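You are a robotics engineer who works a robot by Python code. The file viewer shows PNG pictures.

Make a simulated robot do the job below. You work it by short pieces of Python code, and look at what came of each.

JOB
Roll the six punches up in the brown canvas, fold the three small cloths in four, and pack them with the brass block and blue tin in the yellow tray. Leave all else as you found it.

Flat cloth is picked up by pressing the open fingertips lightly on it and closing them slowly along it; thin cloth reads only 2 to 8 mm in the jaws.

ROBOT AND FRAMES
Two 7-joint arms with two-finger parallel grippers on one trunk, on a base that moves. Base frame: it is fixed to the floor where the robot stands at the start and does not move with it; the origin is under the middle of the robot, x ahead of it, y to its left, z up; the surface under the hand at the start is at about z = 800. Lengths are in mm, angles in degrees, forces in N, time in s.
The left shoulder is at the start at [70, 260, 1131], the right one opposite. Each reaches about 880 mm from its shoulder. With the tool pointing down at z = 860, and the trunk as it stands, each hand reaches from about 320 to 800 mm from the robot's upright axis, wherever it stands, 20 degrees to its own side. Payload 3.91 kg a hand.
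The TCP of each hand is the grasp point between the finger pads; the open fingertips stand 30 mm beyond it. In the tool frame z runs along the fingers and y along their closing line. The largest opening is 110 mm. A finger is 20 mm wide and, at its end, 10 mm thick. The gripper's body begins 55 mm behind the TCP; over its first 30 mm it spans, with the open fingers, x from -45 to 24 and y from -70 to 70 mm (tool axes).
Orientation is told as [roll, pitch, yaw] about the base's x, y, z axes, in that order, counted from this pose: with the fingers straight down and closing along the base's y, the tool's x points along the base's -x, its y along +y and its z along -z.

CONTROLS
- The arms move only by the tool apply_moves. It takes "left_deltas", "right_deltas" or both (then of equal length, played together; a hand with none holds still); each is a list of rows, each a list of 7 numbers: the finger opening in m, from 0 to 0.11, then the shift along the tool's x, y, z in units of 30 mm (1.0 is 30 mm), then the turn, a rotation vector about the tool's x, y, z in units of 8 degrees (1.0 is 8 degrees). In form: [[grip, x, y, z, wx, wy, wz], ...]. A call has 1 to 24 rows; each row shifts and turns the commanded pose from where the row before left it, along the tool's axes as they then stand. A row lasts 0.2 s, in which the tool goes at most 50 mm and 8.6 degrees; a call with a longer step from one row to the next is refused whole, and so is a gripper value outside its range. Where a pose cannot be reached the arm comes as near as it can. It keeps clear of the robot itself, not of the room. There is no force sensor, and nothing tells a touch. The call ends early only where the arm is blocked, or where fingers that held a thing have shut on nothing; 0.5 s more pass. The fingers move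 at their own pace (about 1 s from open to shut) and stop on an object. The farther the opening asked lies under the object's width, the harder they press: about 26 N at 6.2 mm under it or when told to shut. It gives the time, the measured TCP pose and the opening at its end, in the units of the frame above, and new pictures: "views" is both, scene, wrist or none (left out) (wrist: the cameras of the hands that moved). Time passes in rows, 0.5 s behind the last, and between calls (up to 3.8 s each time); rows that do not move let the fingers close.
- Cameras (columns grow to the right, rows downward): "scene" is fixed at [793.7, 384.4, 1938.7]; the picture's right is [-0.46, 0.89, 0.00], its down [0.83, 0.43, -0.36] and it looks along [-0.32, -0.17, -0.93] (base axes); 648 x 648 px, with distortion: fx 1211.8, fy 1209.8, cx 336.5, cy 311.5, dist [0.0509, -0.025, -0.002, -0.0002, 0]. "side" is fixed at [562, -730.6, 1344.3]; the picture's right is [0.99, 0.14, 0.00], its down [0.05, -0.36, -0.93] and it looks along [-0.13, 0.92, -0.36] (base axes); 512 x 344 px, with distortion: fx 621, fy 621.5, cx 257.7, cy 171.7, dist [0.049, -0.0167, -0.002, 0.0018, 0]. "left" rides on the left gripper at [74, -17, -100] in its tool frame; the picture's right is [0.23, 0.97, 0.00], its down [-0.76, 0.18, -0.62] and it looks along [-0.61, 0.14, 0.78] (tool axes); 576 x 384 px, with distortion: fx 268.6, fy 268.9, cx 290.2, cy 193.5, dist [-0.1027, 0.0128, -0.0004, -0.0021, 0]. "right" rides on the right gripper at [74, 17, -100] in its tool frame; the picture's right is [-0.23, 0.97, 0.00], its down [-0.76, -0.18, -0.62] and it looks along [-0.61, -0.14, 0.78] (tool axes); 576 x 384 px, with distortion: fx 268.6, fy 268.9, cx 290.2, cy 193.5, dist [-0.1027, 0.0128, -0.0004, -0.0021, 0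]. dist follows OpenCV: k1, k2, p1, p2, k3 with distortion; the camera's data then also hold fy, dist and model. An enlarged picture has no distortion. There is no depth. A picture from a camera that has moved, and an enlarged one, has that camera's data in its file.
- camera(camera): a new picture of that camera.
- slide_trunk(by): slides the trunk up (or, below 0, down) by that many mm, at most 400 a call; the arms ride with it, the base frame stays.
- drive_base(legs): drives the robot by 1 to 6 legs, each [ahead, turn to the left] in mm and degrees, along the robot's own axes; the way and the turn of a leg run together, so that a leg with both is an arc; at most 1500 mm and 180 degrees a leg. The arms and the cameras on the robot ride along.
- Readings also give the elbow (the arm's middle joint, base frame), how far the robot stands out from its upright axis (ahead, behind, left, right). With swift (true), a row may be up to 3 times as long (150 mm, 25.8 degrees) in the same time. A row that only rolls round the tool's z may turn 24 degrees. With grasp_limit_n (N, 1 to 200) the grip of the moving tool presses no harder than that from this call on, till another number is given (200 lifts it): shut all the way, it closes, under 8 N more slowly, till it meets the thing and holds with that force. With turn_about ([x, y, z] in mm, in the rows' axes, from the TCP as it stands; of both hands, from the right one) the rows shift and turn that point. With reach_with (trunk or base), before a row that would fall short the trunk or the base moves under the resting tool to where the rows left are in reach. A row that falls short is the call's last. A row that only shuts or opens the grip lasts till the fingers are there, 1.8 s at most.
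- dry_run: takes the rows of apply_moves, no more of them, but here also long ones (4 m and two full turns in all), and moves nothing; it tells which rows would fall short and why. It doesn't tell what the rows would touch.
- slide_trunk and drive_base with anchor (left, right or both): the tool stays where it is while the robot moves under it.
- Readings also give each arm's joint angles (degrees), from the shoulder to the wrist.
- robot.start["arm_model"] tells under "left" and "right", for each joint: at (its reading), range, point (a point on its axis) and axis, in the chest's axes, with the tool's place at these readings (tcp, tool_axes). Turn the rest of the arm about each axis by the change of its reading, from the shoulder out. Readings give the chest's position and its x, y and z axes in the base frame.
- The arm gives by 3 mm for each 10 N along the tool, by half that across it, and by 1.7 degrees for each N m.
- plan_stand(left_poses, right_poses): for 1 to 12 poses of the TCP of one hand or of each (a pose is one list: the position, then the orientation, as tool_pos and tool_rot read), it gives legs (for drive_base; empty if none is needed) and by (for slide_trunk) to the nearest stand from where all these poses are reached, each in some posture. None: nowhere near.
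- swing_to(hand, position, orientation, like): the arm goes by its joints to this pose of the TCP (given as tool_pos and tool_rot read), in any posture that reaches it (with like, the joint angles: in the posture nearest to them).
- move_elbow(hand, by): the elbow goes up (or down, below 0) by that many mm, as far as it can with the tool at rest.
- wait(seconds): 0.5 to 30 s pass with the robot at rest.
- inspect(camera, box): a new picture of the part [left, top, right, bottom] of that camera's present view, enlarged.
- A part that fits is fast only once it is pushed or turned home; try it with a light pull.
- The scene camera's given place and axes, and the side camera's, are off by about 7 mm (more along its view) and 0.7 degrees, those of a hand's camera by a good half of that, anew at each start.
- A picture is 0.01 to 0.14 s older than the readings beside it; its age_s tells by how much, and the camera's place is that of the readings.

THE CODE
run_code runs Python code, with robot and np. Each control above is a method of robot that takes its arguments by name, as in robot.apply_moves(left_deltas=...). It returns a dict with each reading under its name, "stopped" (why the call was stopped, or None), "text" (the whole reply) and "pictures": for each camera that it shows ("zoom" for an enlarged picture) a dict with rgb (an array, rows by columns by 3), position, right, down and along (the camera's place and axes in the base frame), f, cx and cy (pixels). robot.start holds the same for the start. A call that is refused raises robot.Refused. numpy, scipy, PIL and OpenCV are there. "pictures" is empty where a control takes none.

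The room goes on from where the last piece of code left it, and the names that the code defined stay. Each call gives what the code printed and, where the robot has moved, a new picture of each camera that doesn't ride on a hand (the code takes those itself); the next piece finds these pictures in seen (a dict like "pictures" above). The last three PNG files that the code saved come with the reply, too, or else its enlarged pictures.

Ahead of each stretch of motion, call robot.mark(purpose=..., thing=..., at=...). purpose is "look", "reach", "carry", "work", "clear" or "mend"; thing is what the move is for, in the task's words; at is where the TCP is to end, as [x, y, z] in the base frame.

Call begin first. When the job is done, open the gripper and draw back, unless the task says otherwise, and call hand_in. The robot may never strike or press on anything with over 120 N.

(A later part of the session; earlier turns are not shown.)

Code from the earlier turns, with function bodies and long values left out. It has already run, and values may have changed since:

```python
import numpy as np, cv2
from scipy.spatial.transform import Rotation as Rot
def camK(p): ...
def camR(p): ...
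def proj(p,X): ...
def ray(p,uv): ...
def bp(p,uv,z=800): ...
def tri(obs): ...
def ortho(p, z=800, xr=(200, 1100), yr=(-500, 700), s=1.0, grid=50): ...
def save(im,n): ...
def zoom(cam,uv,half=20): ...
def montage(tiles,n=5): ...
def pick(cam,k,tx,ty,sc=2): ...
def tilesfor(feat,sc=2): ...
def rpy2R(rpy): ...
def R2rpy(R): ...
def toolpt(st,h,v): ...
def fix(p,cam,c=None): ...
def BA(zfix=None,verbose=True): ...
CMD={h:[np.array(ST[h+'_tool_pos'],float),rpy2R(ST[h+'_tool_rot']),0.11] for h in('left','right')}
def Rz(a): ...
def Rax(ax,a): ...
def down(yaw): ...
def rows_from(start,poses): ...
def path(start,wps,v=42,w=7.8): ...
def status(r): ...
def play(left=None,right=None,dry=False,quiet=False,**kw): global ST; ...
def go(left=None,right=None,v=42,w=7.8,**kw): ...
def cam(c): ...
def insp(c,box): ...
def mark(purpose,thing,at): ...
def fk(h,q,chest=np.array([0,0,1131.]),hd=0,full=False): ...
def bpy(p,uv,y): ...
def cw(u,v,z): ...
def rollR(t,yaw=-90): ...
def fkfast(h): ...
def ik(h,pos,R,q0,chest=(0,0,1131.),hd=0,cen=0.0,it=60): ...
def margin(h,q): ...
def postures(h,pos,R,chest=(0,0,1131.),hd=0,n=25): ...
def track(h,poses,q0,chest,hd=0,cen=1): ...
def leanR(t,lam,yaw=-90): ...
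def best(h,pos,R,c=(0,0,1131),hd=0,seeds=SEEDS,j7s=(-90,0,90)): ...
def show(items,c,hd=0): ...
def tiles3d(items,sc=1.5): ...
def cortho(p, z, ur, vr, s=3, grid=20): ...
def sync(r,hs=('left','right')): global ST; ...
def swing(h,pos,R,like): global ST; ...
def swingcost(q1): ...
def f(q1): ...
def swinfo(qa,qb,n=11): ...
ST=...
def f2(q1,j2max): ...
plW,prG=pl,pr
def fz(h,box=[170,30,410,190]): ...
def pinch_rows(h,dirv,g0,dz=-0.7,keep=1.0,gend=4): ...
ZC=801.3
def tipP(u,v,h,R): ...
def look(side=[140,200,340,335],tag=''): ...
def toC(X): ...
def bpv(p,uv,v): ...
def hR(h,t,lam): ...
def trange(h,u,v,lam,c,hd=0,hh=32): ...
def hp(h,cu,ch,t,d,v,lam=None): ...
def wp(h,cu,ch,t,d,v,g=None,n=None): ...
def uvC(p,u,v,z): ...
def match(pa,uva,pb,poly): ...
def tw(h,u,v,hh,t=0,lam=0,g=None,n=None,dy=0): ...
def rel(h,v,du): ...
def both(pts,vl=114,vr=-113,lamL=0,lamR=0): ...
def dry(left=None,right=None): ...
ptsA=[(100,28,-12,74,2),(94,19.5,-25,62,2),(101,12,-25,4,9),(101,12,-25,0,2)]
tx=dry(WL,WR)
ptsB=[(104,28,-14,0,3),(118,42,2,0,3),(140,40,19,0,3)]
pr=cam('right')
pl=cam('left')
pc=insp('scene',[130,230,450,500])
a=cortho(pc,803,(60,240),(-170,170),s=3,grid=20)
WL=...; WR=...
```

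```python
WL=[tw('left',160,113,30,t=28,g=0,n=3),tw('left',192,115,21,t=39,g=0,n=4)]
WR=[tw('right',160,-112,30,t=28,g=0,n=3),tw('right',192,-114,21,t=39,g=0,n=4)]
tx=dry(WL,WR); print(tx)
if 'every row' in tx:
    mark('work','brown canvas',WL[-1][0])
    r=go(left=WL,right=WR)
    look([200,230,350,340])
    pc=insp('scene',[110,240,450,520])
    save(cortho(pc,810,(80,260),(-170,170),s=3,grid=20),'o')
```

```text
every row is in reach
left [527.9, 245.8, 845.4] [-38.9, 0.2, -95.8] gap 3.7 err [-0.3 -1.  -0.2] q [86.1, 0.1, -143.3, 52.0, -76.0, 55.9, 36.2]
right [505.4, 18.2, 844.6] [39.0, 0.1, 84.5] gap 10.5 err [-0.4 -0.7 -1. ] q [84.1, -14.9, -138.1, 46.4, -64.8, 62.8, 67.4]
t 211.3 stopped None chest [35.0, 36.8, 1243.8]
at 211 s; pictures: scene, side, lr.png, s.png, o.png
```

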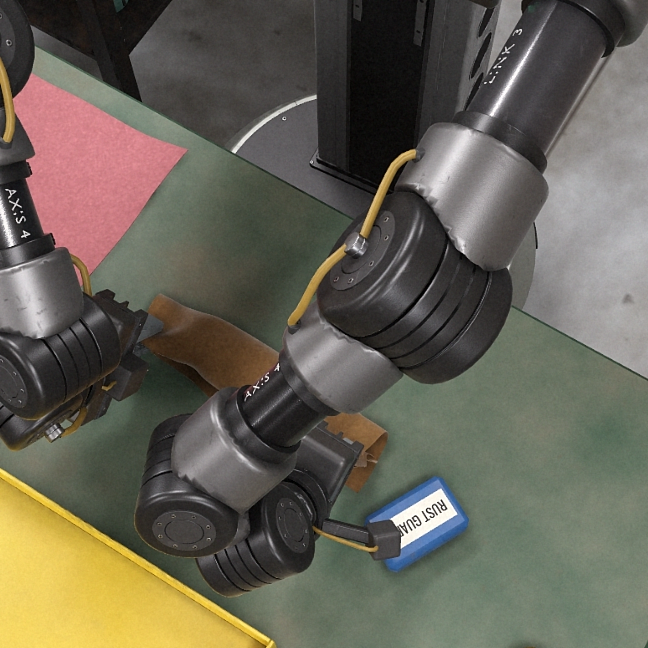

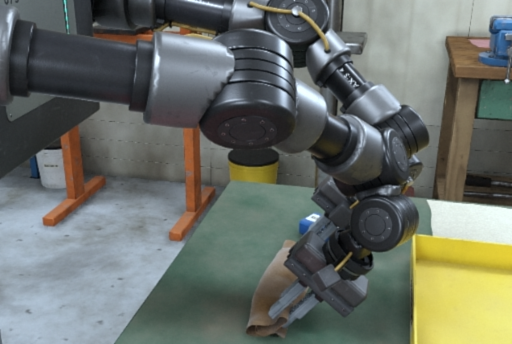

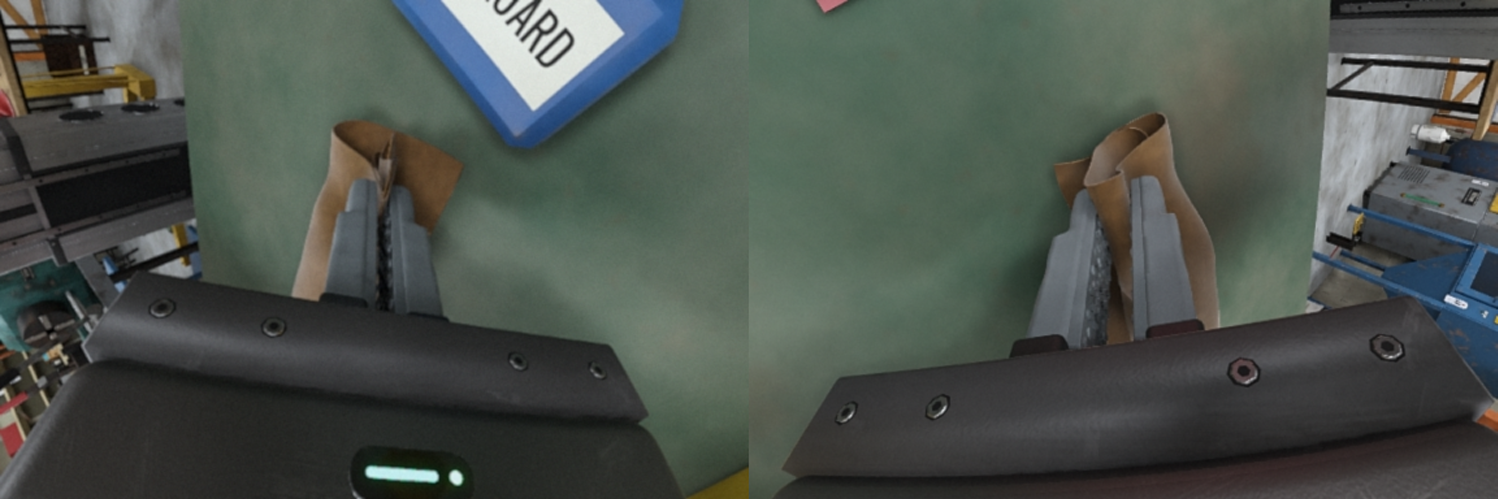

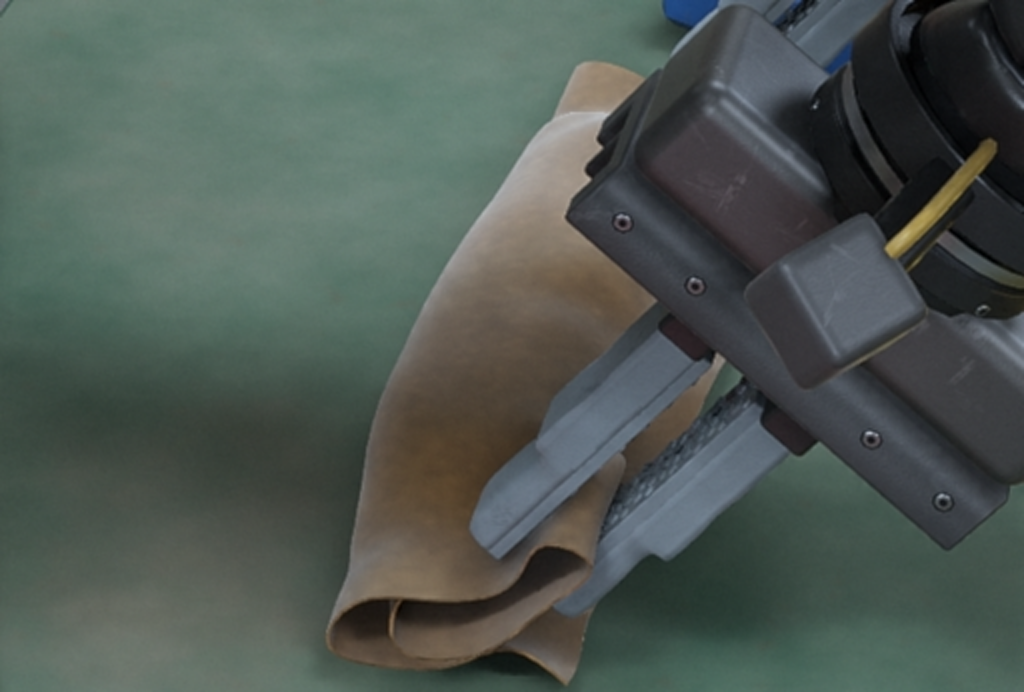

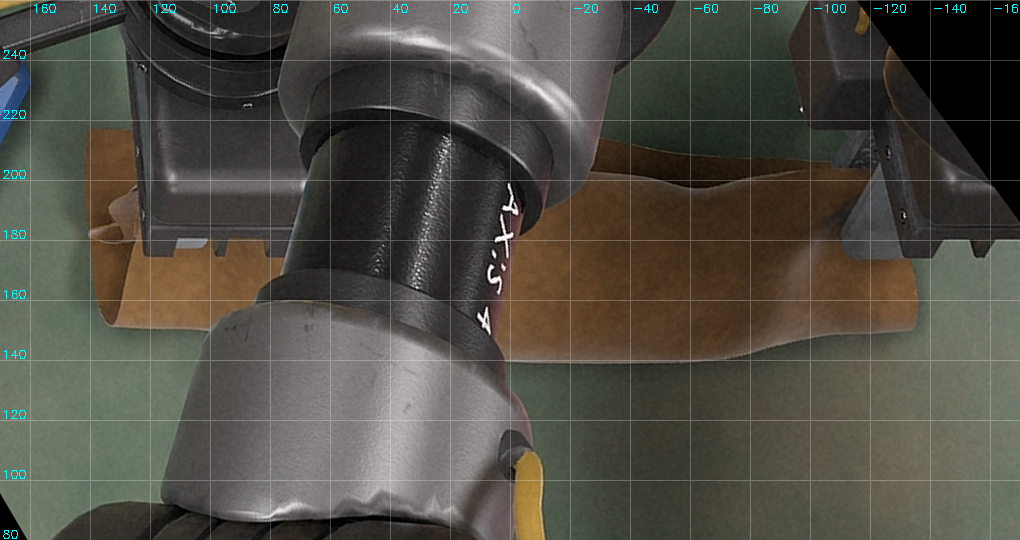

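```python
WL=[tw('left',214,116,16,t=31,g=0,n=3)]
WR=[tw('right',214,-115,17,t=31,g=0,n=3)]
WL2,WR2=both([(224,17,26,28,2),(231,27,17,42,2),(228,75,0,50,3)],vl=116,vr=-115)
tx=dry(WL+WL2,WR+WR2); print(tx)
if 'every row' in tx:
    mark('work','brown canvas',WL[-1][0])
    r=go(left=WL,right=WR)
    mark('clear','brown canvas',WL2[-1][0])
    r=go(left=WL2,right=WR2)
    look([220,230,370,340])
    pc=insp('scene',[110,240,450,520])
    save(cortho(pc,815,(100,280),(-170,170),s=3,grid=20),'o')
```

```text
every row is in reach
left [545.9, 244.9, 843.0] [-30.7, 0.3, -95.9] gap 3.7 err [-0.9 -1.1 -0. ] q [87.5, 5.5, -134.0, 58.3, -73.0, 42.6, 42.6]
right [524.1, 15.5, 843.8] [30.7, 0.1, 84.5] gap 10.5 err [-0.1 -0.6 -0.2] q [85.5, -11.4, -130.6, 51.3, -65.4, 49.2, 70.0]
t 212.4 stopped None chest [35.0, 36.4, 1243.9]
left [545.1, 245.0, 906.6] [0.2, 0.2, -95.8] gap 50.7 err [-0.2 -1.1  0.3] q [99.0, 25.2, -120.4, 102.7, -62.6, 2.1, 70.0]
right [523.1, 15.8, 905.6] [-0.1, 0.0, 84.7] gap 49.6 err [ 0.3 -0.4 -0.7] q [96.6, 0.0, -115.5, 92.4, -64.3, 5.4, 97.5]
t 215.1 stopped None chest [35.3, 36.9, 1240.3]
at 215 s; pictures: scene, side, lr.png, s.png, o.png
```

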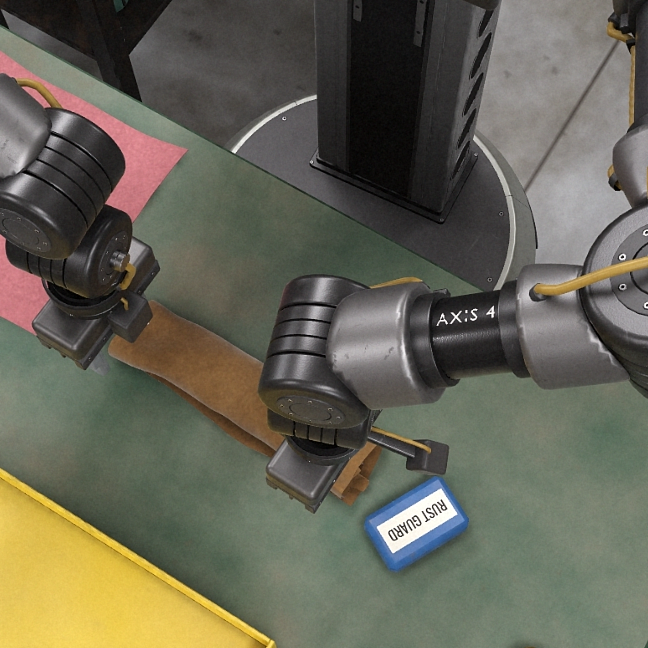

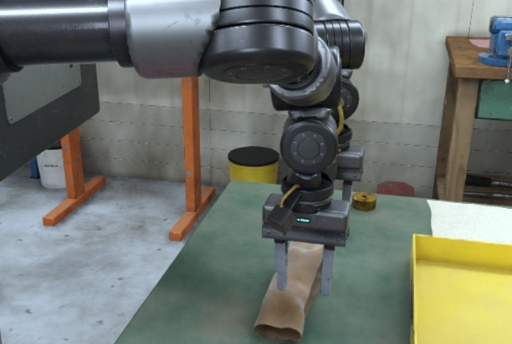

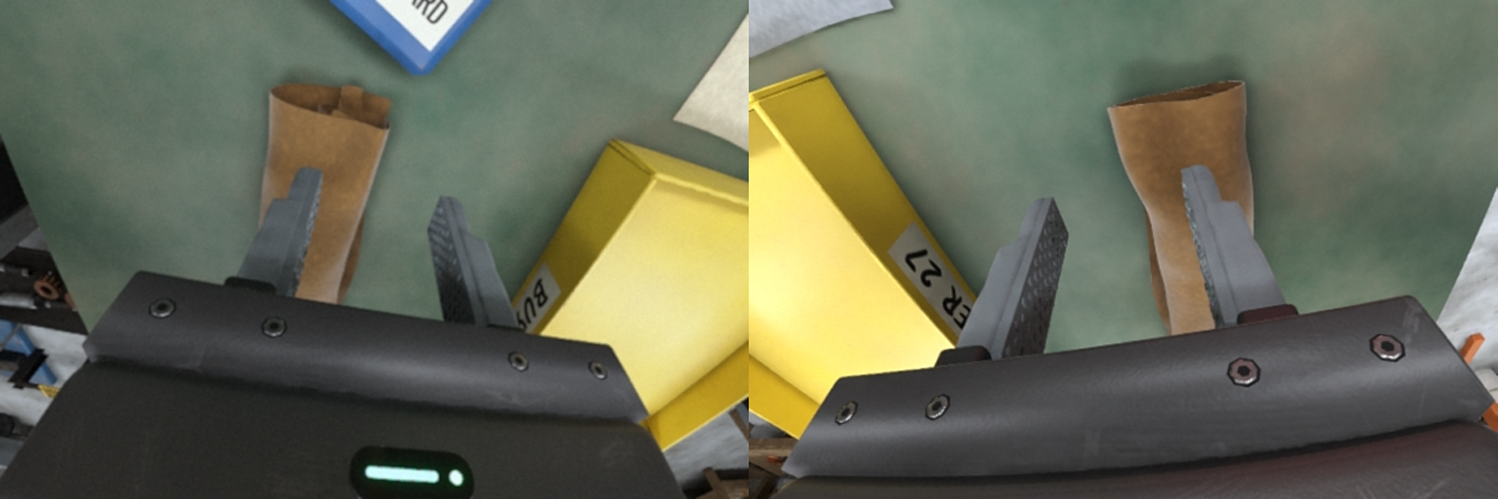

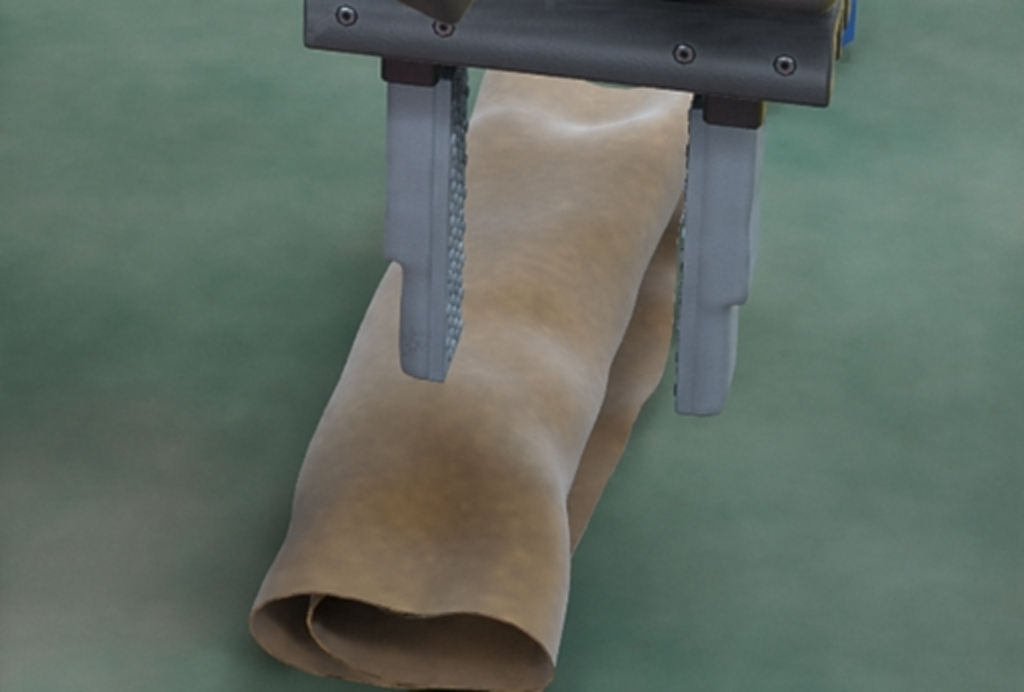

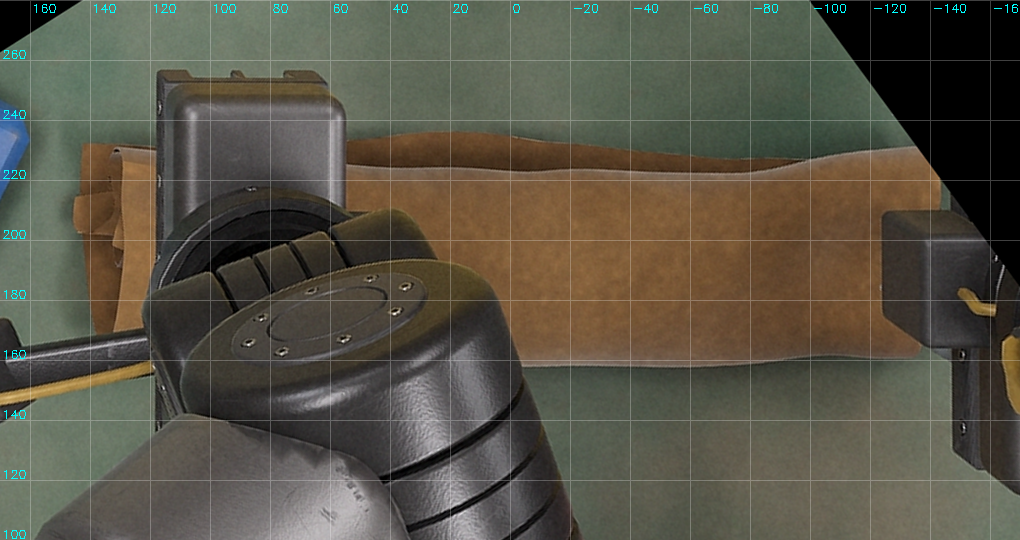

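```python
save(cv2.resize(prG['rgb'],None,fx=2,fy=2,interpolation=cv2.INTER_CUBIC),'a')
print(prG['position'],prG['along'])
save(ortho(prG,801,(150,1100),(-650,100),s=1.0,grid=50),'b')
save(ortho(plW,801,(500,1100),(150,700),s=1.5,grid=50),'c')
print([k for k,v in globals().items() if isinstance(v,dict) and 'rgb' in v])
print(ST['text'])
```

```text
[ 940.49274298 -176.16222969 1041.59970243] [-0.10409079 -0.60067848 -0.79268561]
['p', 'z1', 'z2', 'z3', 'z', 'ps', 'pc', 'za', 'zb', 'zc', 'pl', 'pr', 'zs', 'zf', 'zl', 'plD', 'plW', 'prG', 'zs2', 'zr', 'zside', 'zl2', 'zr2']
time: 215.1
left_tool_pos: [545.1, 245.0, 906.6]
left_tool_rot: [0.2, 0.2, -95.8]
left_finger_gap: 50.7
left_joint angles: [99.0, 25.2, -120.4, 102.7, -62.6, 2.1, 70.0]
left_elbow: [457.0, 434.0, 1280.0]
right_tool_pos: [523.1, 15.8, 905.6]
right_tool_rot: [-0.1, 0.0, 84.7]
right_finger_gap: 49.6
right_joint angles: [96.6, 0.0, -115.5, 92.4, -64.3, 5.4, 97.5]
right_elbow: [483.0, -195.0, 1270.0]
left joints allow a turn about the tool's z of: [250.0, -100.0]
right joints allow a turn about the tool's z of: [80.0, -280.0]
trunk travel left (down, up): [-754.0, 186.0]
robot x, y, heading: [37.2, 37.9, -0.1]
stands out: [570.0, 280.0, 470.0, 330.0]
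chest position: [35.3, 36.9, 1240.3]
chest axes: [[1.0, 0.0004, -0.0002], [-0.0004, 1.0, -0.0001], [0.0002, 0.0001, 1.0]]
at 215 s; pictures: a.png, b.png, c.png
```

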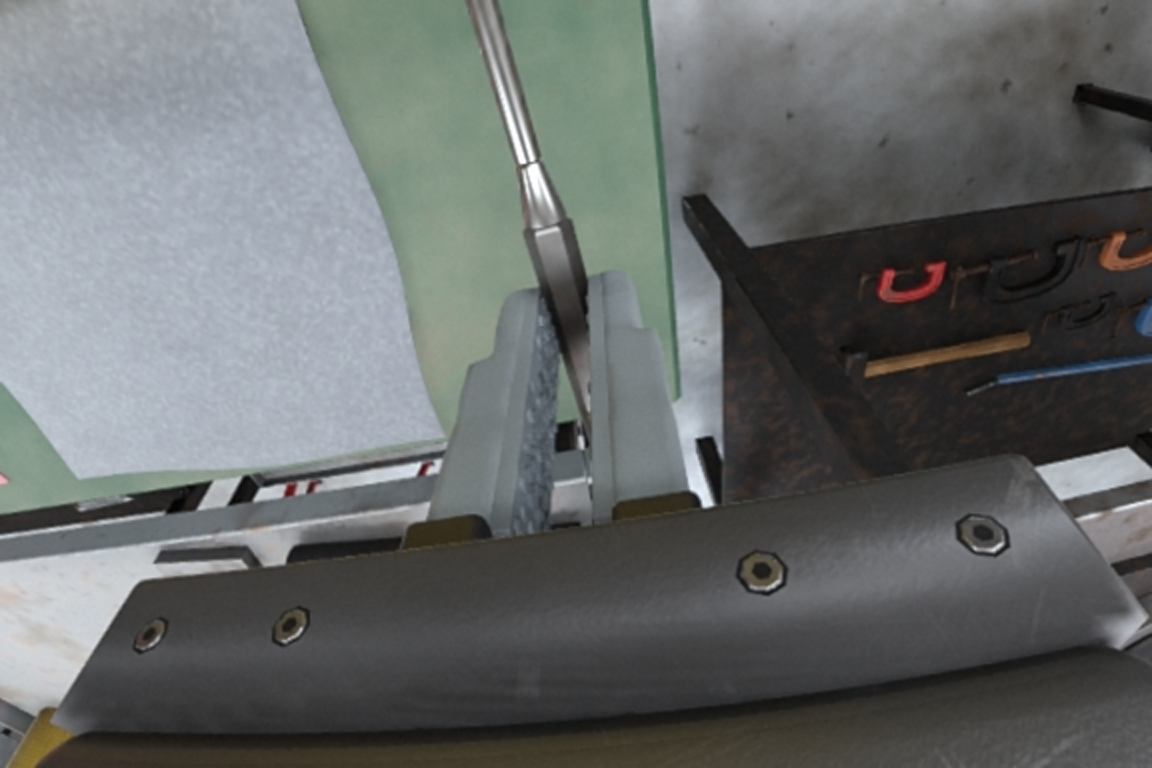

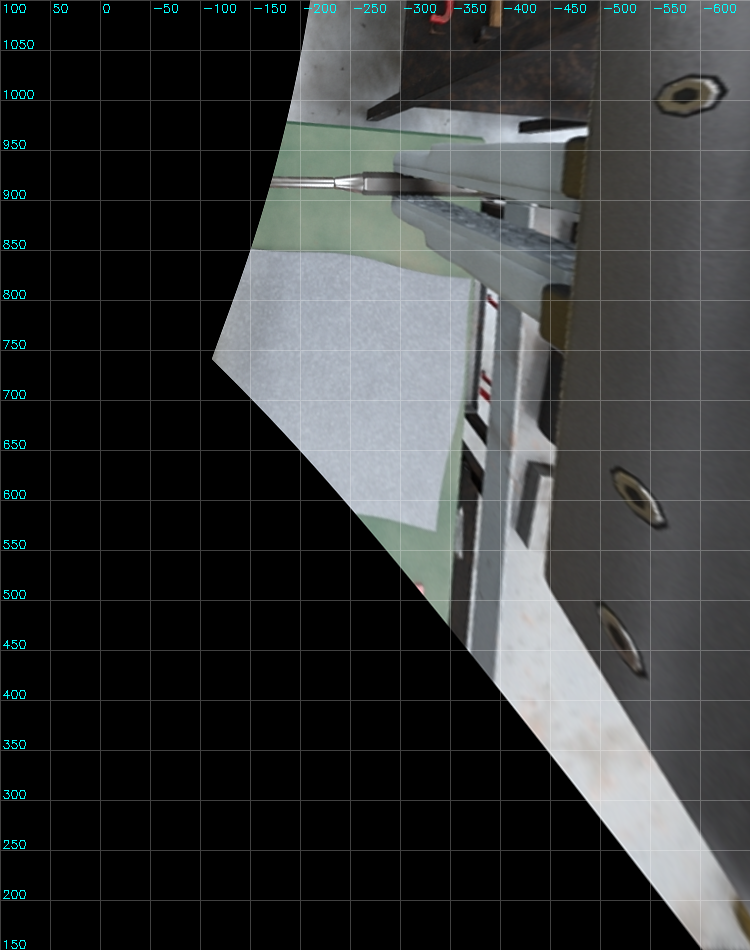

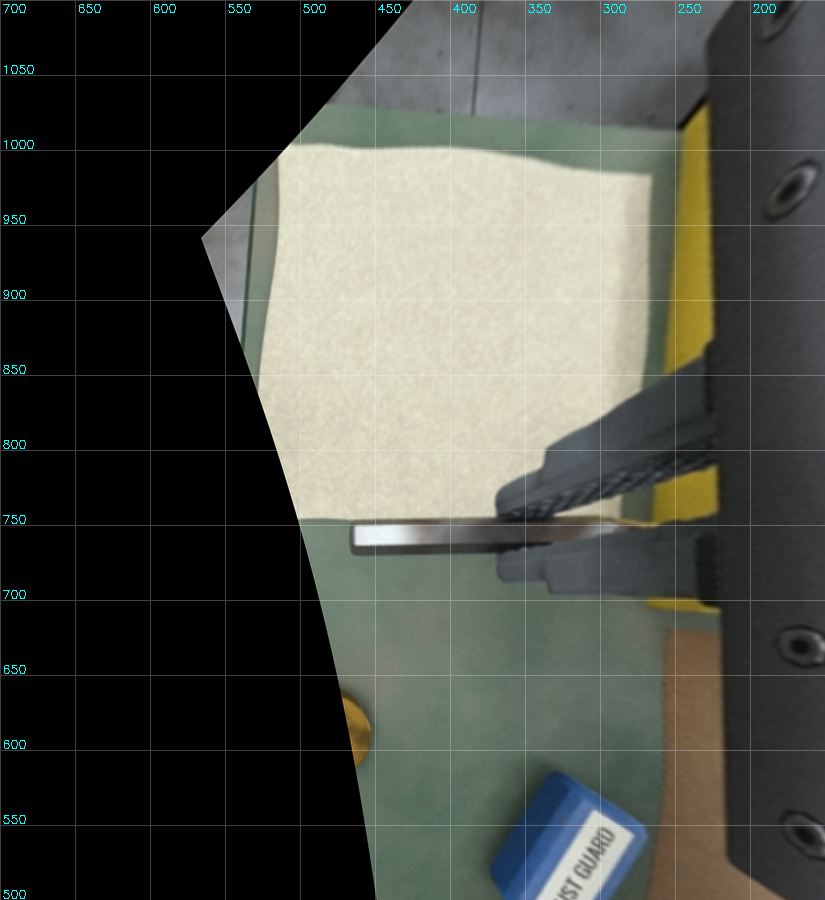

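```python
sp=robot.start['pictures']; print(sp.keys())
for k in sp: print(k,np.round(sp[k]['position']),np.round(sp[k]['along'],2))
save(cv2.resize(np.hstack([sp['left']['rgb'],sp['right']['rgb']]),None,fx=1.5,fy=1.5,interpolation=cv2.INTER_CUBIC),'a')
save(sp['scene']['rgb'],'b')
print({k:v for k,v in robot.start.items() if k not in('pictures','arm_model','text')})
```

```text
dict_keys(['scene', 'right', 'left', 'side'])
scene [ 794.  384. 1939.] [-0.32 -0.17 -0.93]
right [ 239.   65. 1156.] [ 0.61 -0.14 -0.78]
left [ 290.  448. 1060.] [ 0.61  0.14 -0.78]
side [ 562. -731. 1344.] [-0.13  0.92 -0.36]
{'stopped': None, 'time': 0.0, 'left_tool_pos': [364.4, 465.5, 960.3], 'left_tool_rot': [0.0, 0.0, 0.1], 'left_finger_gap': 110.2, 'left_joint angles': [-19.4, 124.4, 10.0, 128.2, -59.7, 17.4, 142.1], 'left_elbow': [171.0, 569.0, 1327.0], 'right_tool_pos': [313.5, 47.6, 1055.4], 'right_tool_rot': [0.1, 0.1, -0.1], 'right_finger_gap': 110.2, 'right_joint angles': [124.7, -5.9, -83.6, 116.0, -75.0, 31.5, -141.7], 'right_elbow': [375.0, -190.0, 1346.0], 'trunk travel left (down, up)': [-641.0, 299.0], 'robot x, y, heading': [-1.2, -0.3, -0.1], 'stands out': [460.0, 280.0, 650.0, 320.0], 'chest position': [0.1, 0.3, 1131.0], 'chest axes': [[1.0, 0.0, -0.0001], [0.0, 1.0, -0.0003], [0.0001, 0.0003, 1.0]]}
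at 215 s; pictures: a.png, b.png
```

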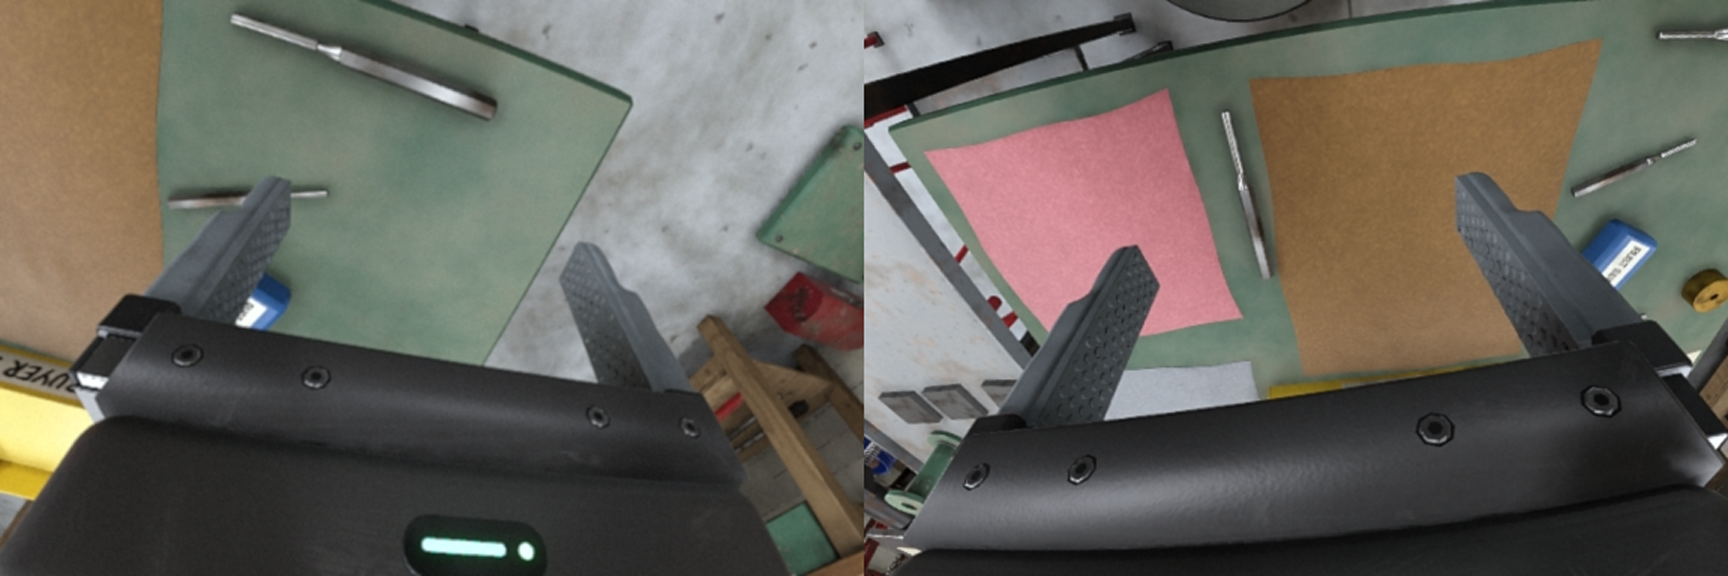

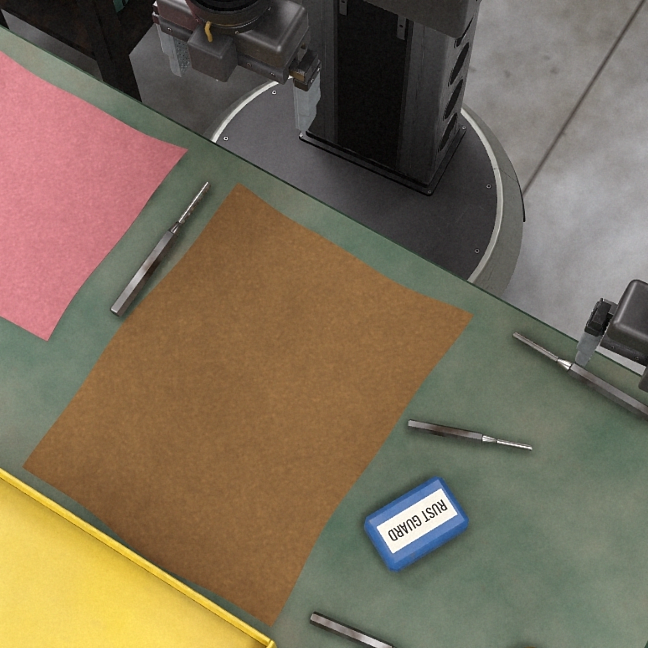

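```python
sr=fix(dict(robot.start['pictures']['right']),'right'); ss=cam('scene')
print('bench leg scene',bp(ss,(135,105),0).round(),' right cam',bp(sr,(1128/1.5-576,24/1.5),0).round(),'table leg',bp(sr,(1165/1.5-576,47/1.5),0).round())
save(ortho(sr,801,(150,750),(-650,100),s=1.5,grid=50),'b')
qL=ST['left_joint angles']; qR=ST['right_joint angles']
def Rr_(h,t=0,lam=0,dy=0): return Rz(dy)@hR(h,t,lam)
def tp(x,y,hh,R): return np.array([x,y,ZC+hh])-R@np.array([0,0,30.])
def chk(name,h,seq,chest,hd,q0):
    poses=[]
    for a,b in zip(seq[:-1],seq[1:]):
        for s in np.linspace(0,1,5)[1:]:
            poses.append((a[0]+(b[0]-a[0])*s, a[1]@Rot.from_rotvec(Rot.from_matrix(a[1].T@b[1]).as_rotvec()*s).as_matrix()))
    ms,qs,els=track(h,poses,q0,chest,hd)
    print(name,h,'margins',ms[3::4].round().astype(int).tolist(),'min',round(ms.min()),'q end',qs[-1].round().astype(int).tolist(),'elbow',els[-1].round())
    return qs[-1]
def P_(h,x,y,hh,t=0,lam=0,dy=0):
    R=Rr_(h,t,lam,dy); return (tp(x,y,hh,R),R)
for chest,hd in (((36,37,1242),-22),((36,37,1242),-30),((36,37,1180),-26),((70,10,1200),-24)):
    print(chest,hd); chest=np.array(chest,float)
    s=fk('left',qL,chest,hd); chk('pink','left',[s,P_('left',408,-100,0),P_('left',400,-100,125),P_('left',530,-110,8,t=30)],chest,hd,qL)
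    s=fk('right',qR,chest,hd); chk('pink','right',[s,P_('right',394,-280,0),P_('right',386,-280,125),P_('right',516,-290,8,t=30),P_('right',465,-200,60,dy=90),P_('right',465,-200,0,dy=90),P_('right',465,-200,125,dy=90),P_('right',465,-70,8,dy=90)],chest,hd,qR)
```

```text
bench leg scene [-109. -493.    0.]  right cam [ 211. -368.    0.] table leg [ 286. -298.    0.]
(36, 37, 1242) -22
pink left margins [20, 20, 11] min 11 q end [85, -8, -136, 48, -57, 54, 79] elbow [ 514.   47. 1191.]
pink right margins [24, 23, -61, 24, 23, 24, 9] min -61 q end [88, -14, -119, 84, -61, 1, -8] elbow [ 381. -259. 1217.]
(36, 37, 1242) -30
pink left margins [22, 21, 22] min 21 q end [86, 8, -125, 63, -60, 41, 82] elbow [ 567.   66. 1197.]
pink right margins [24, 24, -66, 17, 17, 18, 1] min -66 q end [85, -22, -116, 72, -66, 3, -18] elbow [ 343. -247. 1201.]
(36, 37, 1180) -26
pink left margins [23, 23, 21] min 21 q end [93, 4, -126, 65, -61, 47, 84] elbow [ 554.   73. 1183.]
pink right margins [24, 24, -71, 23, 22, 23, 5] min -71 q end [98, -18, -118, 86, -60, 10, -6] elbow [ 362. -253. 1216.]
(70, 10, 1200) -24
pink left margins [21, 16, 24] min 16 q end [91, 7, -123, 75, -59, 39, 89] elbow [ 593.   81. 1191.]
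pink right margins [23, 17, -22, 24, 23, 25, 5] min -22 q end [96, -18, -118, 92, -60, 4, 2] elbow [ 407. -268. 1220.]
at 215 s; pictures: b.png
```

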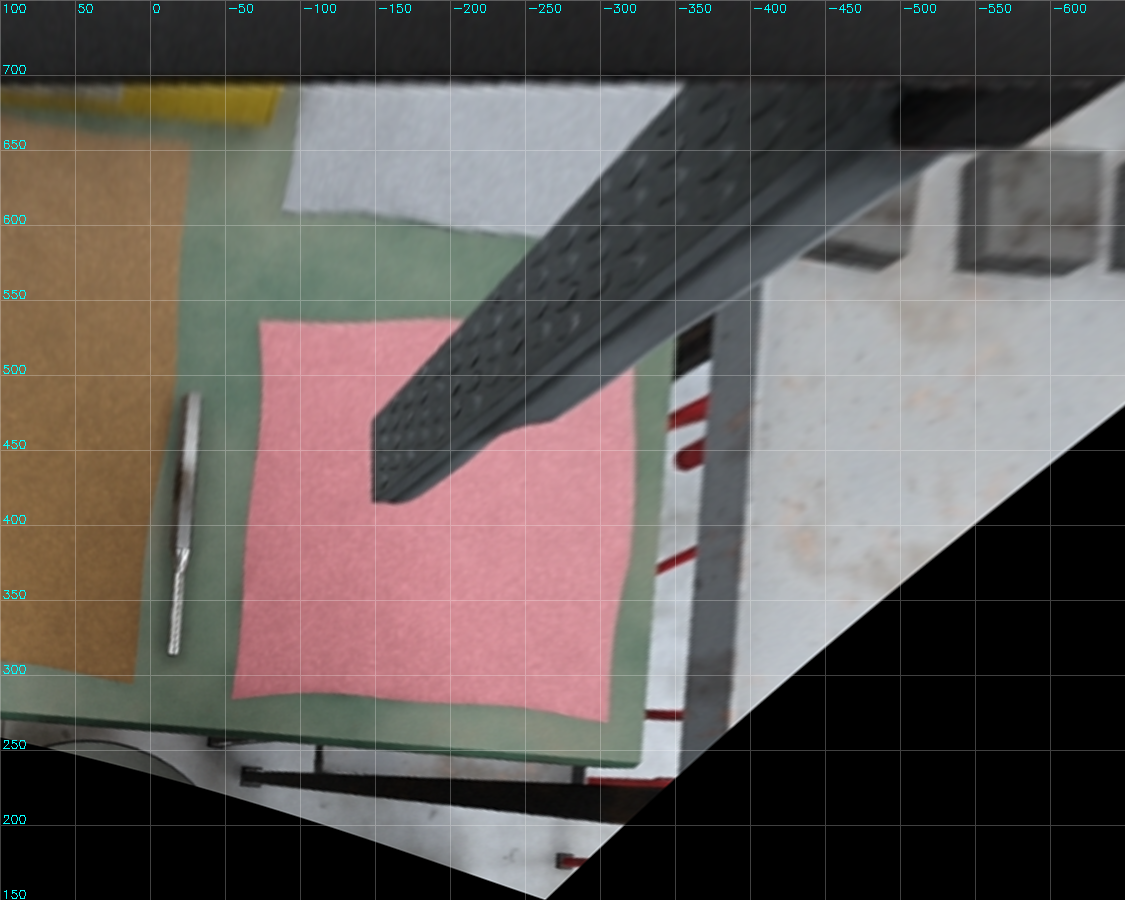

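```python
def chk2(h,seq,chest,hd,q0):
    poses=[]
    for a,b in zip(seq[:-1],seq[1:]):
        for s in np.linspace(0,1,4)[1:]:
            poses.append((a[0]+(b[0]-a[0])*s, a[1]@Rot.from_rotvec(Rot.from_matrix(a[1].T@b[1]).as_rotvec()*s).as_matrix()))
    ms,qs,els=track(h,poses,q0,chest,hd)
    return [int(round(ms[i:i+3].min())) for i in range(0,len(ms),3)],qs[-1]
for chest,hd in (((76,29,1242),-26),((76,29,1242),-20),((100,28,1242),-22),((100,28,1200),-22),((120,25,1242),-24),((120,25,1242),-30)):
    chest=np.array(chest,float)
    s=fk('left',qL,chest,hd); a,_=chk2('left',[s,P_('left',412,-98,0),P_('left',385,-96,125),P_('left',505,-108,8,t=28),P_('left',535,-110,30,t=10)],chest,hd,qL)
    s=fk('right',qR,chest,hd); b,_=chk2('right',[s,P_('right',398,-278,0),P_('right',371,-276,125),P_('right',491,-288,8,t=28),P_('right',521,-290,30,t=10),P_('right',440,-200,60,dy=90),P_('right',440,-200,0,dy=90),P_('right',440,-240,125,dy=90),P_('right',440,-110,8,dy=90)],chest,hd,qR)
    print(chest,hd,a,b)
print('grey')
for chest,hd in (((185,22,1242),-18),((185,22,1180),-18),((185,22,1131),-18),((170,15,1180),-15),((170,15,1180),-22)):
    chest=np.array(chest,float)
    s=fk('left',qL,chest,hd); a,_=chk2('left',[s,P_('left',727,-140,0),P_('left',735,-140,125),P_('left',600,-130,8,t=-28),P_('left',570,-130,30,t=-10)],chest,hd,qL)
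    s=fk('right',qR,chest,hd); b,_=chk2('right',[s,P_('right',705,-315,0),P_('right',713,-315,125),P_('right',578,-305,8,t=-28),P_('right',548,-305,30,t=-10),P_('right',650,-220,60,dy=90),P_('right',650,-220,0,dy=90),P_('right',650,-160,125,dy=90),P_('right',640,-290,8,dy=90)],chest,hd,qR)
    print(chest,hd,a,b)
```

```text
[  76.   29. 1242.] -26 [21, 17, 26, 24] [23, 16, 1, 12, 22, 23, 23, 12]
[  76.   29. 1242.] -20 [16, 14, 21, 22] [23, 10, 9, 15, 22, 23, 23, 18]
[ 100.   28. 1242.] -22 [15, 12, 21, 24] [23, 7, 12, 18, 22, 23, 22, 17]
[ 100.   28. 1200.] -22 [15, 13, 22, 25] [20, 5, 13, 17, 22, 24, 20, 16]
[ 120.   25. 1242.] -24 [14, 11, 22, 25] [23, 5, 14, 17, 22, 23, 19, 14]
[ 120.   25. 1242.] -30 [19, 10, 20, 25] [23, 11, 8, 14, 22, 22, 23, 9]
grey
[ 185.   22. 1242.] -18 [16, 17, 4, 7] [23, 21, 22, 22, 24, 24, 23, 24]
[ 185.   22. 1180.] -18 [17, 18, 2, 5] [23, 20, 15, 15, 24, 24, 23, 24]
[ 185.   22. 1131.] -18 [18, 18, 1, 4] [22, 19, 10, 11, 23, 24, 24, 23]
[ 170.   15. 1180.] -15 [13, 14, 2, 5] [22, 19, 15, 15, 24, 24, 23, 23]
[ 170.   15. 1180.] -22 [22, 21, 8, 11] [22, 19, 21, 22, 23, 23, 17, 22]
at 215 s; pictures: none, as the robot has not moved
```

```python
def arc(x,y,hd,legs):
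    for a,t in legs:
        th=np.radians(t)
        d=np.array([a,0.]) if abs(th)<1e-6 else np.array([a*np.sin(th)/th,a*(1-np.cos(th))/th])
        c,s=np.cos(np.radians(hd)),np.sin(np.radians(hd)); x+=c*d[0]-s*d[1]; y+=s*d[0]+c*d[1]; hd+=t
    return x,y,hd
def pre(pose,legs,dz=0):
    """the pose now that becomes `pose` after the drive"""
    x,y,hd=ST['robot x, y, heading']; x2,y2,hd2=arc(x,y,hd,legs)
    H=Rz(hd-hd2); p=H@(pose[0]-[x2,y2,dz])+[x,y,0]; return p,H@pose[1]
legs=[[55,-22]]
print(arc(*ST['robot x, y, heading'],legs))
pL=pre(P_('left',412,-98,95),legs); pR=pre(P_('right',398,-278,95),legs)
WL=[(pL[0],pL[1],0.046)]; WR=[(pR[0],pR[1],0.046,7)]
tx=dry(WL,WR); print(tx)
if 'every row' in tx:
    mark('reach','pink cloth',P_('left',412,-98,95)[0])
    r=go(left=WL,right=WR)
    r=robot.drive_base(legs=legs); print(r['text']); sync(r)
    pl=cam('left'); pr=cam('right'); pc=cam('scene')
    save(np.hstack([pl['rgb'],pr['rgb']]),'lr')
    save(np.hstack([ortho(pl,801.5,(230,630),(-370,0),s=2,grid=50),ortho(pr,801.5,(230,630),(-370,0),s=2,grid=50)]),'o')
```

```text
(np.float64(90.8401561976863), np.float64(27.37621975087239), -22.1)
every row is in reach
left [381.1, 40.5, 926.2] [-0.1, 0.1, -73.8] gap 47.6 err [-0.8 -1.5 -0.1] q [95.7, -4.7, -108.8, 118.6, -70.4, -3.9, 137.9]
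right [435.8, -131.5, 926.2] [0.0, 0.1, 106.5] gap 46.9 err [-0.6 -1.3 -0.1] q [101.1, 21.4, -119.8, 126.4, -63.2, -6.2, 84.2]
t 217.7 stopped None chest [35.3, 36.7, 1246.3]
time: 219.4
left_tool_pos: [410.8, -98.1, 926.6]
left_tool_rot: [0.0, 0.1, -95.7]
left_finger_gap: 47.6
left_joint angles: [95.7, -4.7, -108.7, 118.6, -70.5, -3.9, 137.9]
left_elbow: [575.0, 46.0, 1274.0]
right_tool_pos: [398.0, -278.1, 927.2]
right_tool_rot: [0.0, 0.1, 84.7]
right_finger_gap: 46.9
right_joint angles: [101.2, 21.5, -119.7, 126.4, -63.3, -6.1, 84.2]
right_elbow: [347.0, -480.0, 1301.0]
trunk travel left (down, up): [-756.0, 184.0]
robot x, y, heading: [88.7, 30.4, -21.8]
stands out: [520.0, 280.0, 320.0, 440.0]
chest position: [88.8, 27.9, 1246.3]
chest axes: [[0.9278, -0.373, 0.0004], [0.373, 0.9278, -0.0012], [0.0001, 0.0012, 1.0]]
at 219 s; pictures: scene, side, lr.png, o.png
```

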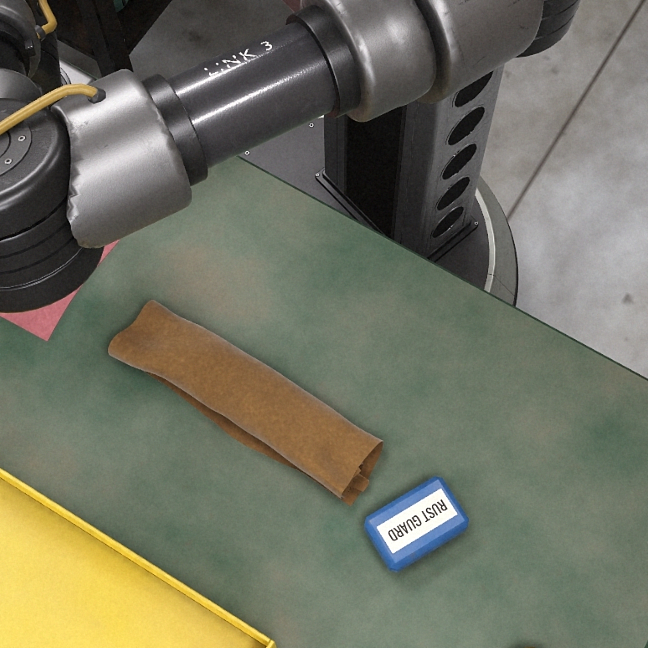

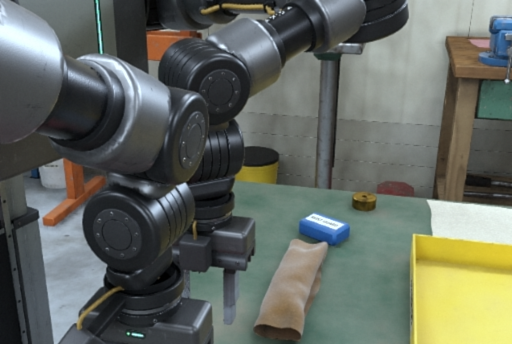

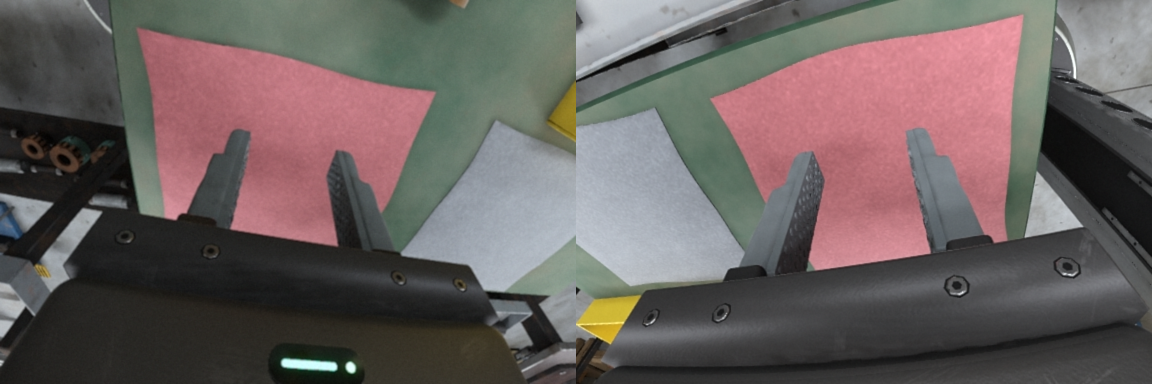

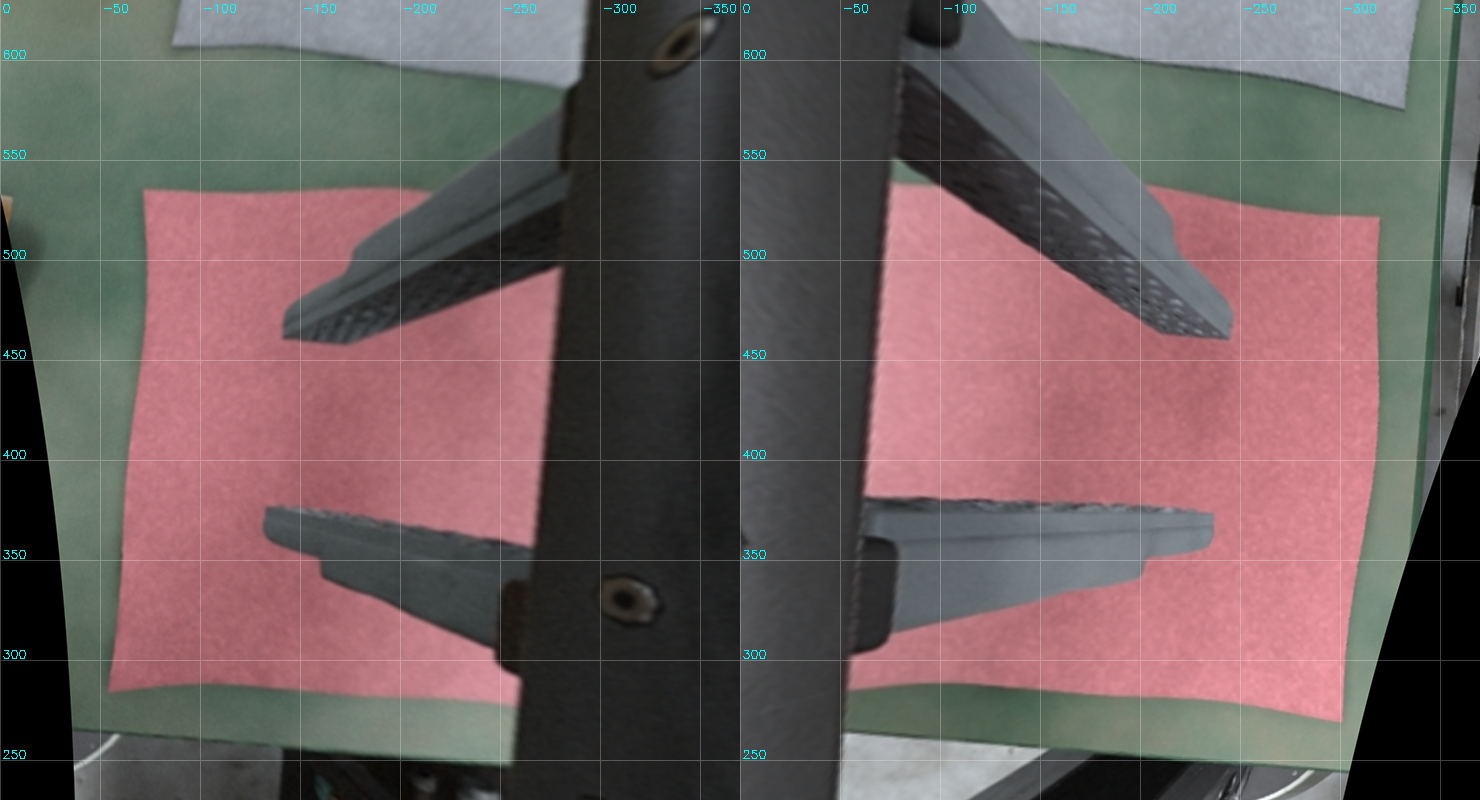

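```python
def W_(h,x,y,hh,t=0,lam=0,dy=0,g=None,n=None):
    p,R=P_(h,x,y,hh,t,lam,dy); return (p,R,g) if n is None else (p,R,g,n)
def closing(pose,g0,dz=-0.6,step=4):
    p,R=pose[0],pose[1]
    return [[p+[0,0,dz],R,g/1000] for g in [g0]+list(np.arange(g0-step,9,-float(step)))+[0,0]]
dyP=1.8
A=(409,-96); B=(397.5,-277)
L=path(CMD['left'],[W_('left',*A,14,dy=dyP,g=0.046,n=3),W_('left',*A,-1,dy=dyP,g=0.046,n=2)])
Rr=path(CMD['right'],[W_('right',*B,14,dy=dyP,g=0.046,n=3),W_('right',*B,-1,dy=dyP,g=0.046,n=2)])
L+=closing(L[-1],46); Rr+=closing(Rr[-1],46)
mark('reach','pink cloth',L[-1][0])
r=play(L,Rr)
pl=cam('left'); pr=cam('right')
save(cv2.resize(np.hstack([pl['rgb'],pr['rgb']]),None,fx=1.3,fy=1.3,interpolation=cv2.INTER_CUBIC),'lr')
save(np.hstack([fz('left'),fz('right')]),'f')
```

```text
left [408.8, -97.4, 831.5] [0.1, 0.0, -93.9] gap 2.4 err [-0.2 -1.4  1.8] q [83.6, -5.7, -116.8, 109.4, -67.2, -14.5, 131.6]
right [397.5, -277.3, 831.4] [-0.3, 0.1, 86.3] gap 2.4 err [ 0.  -0.3  1.7] q [88.6, 19.6, -124.5, 116.7, -58.5, -16.4, 74.7]
t 229.9 stopped None chest [88.1, 26.7, 1247.1]
at 230 s; pictures: scene, side, lr.png, f.png
```

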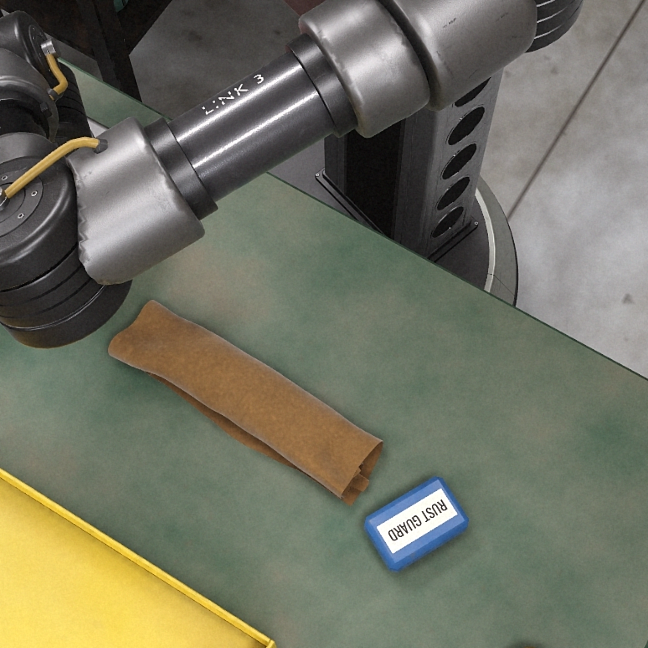

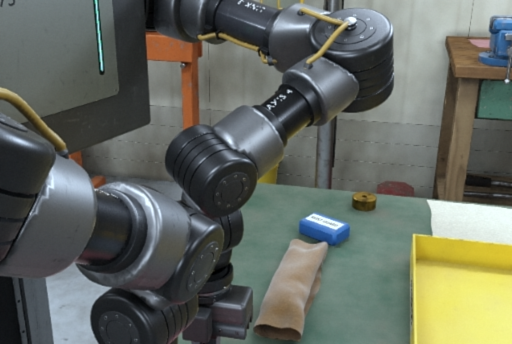

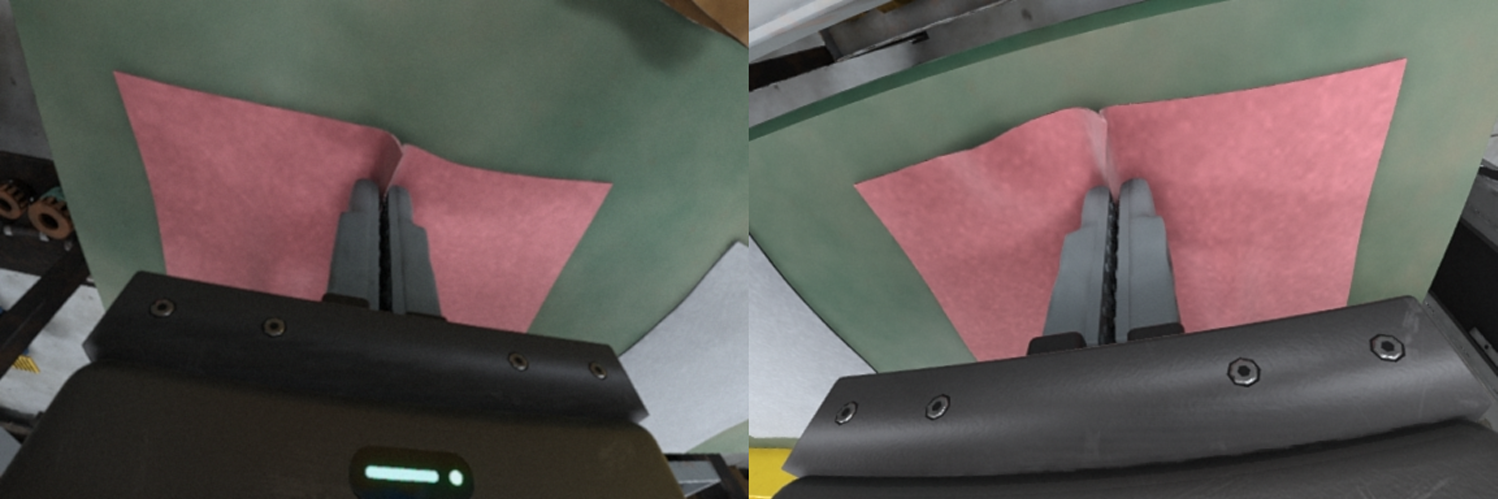

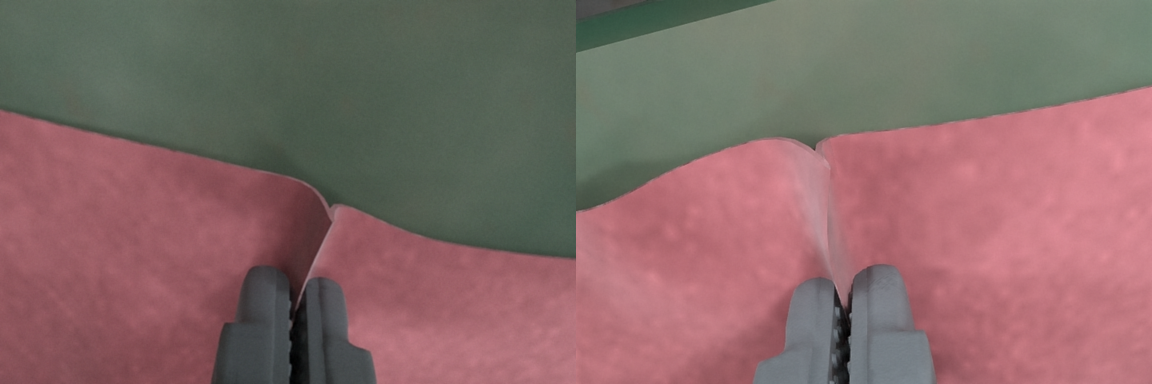

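```python
def px(p,xy,right=False,s=1.3,z=801.8): return bp(p,(xy[0]/s-(576 if right else 0),xy[1]/s),z)[:2].round(1)
print('NL',px(pl,(114,71)),'FL',px(pl,(612,184)),'NR',px(pr,(1407,58),True),'FR',px(pr,(853,185),True))
```

```text
NL [302. -56.] FL [511.4 -69.8] NR [ 288.3 -304.2] FR [ 501.7 -318. ]
at 230 s; pictures: none, as the robot has not moved
```

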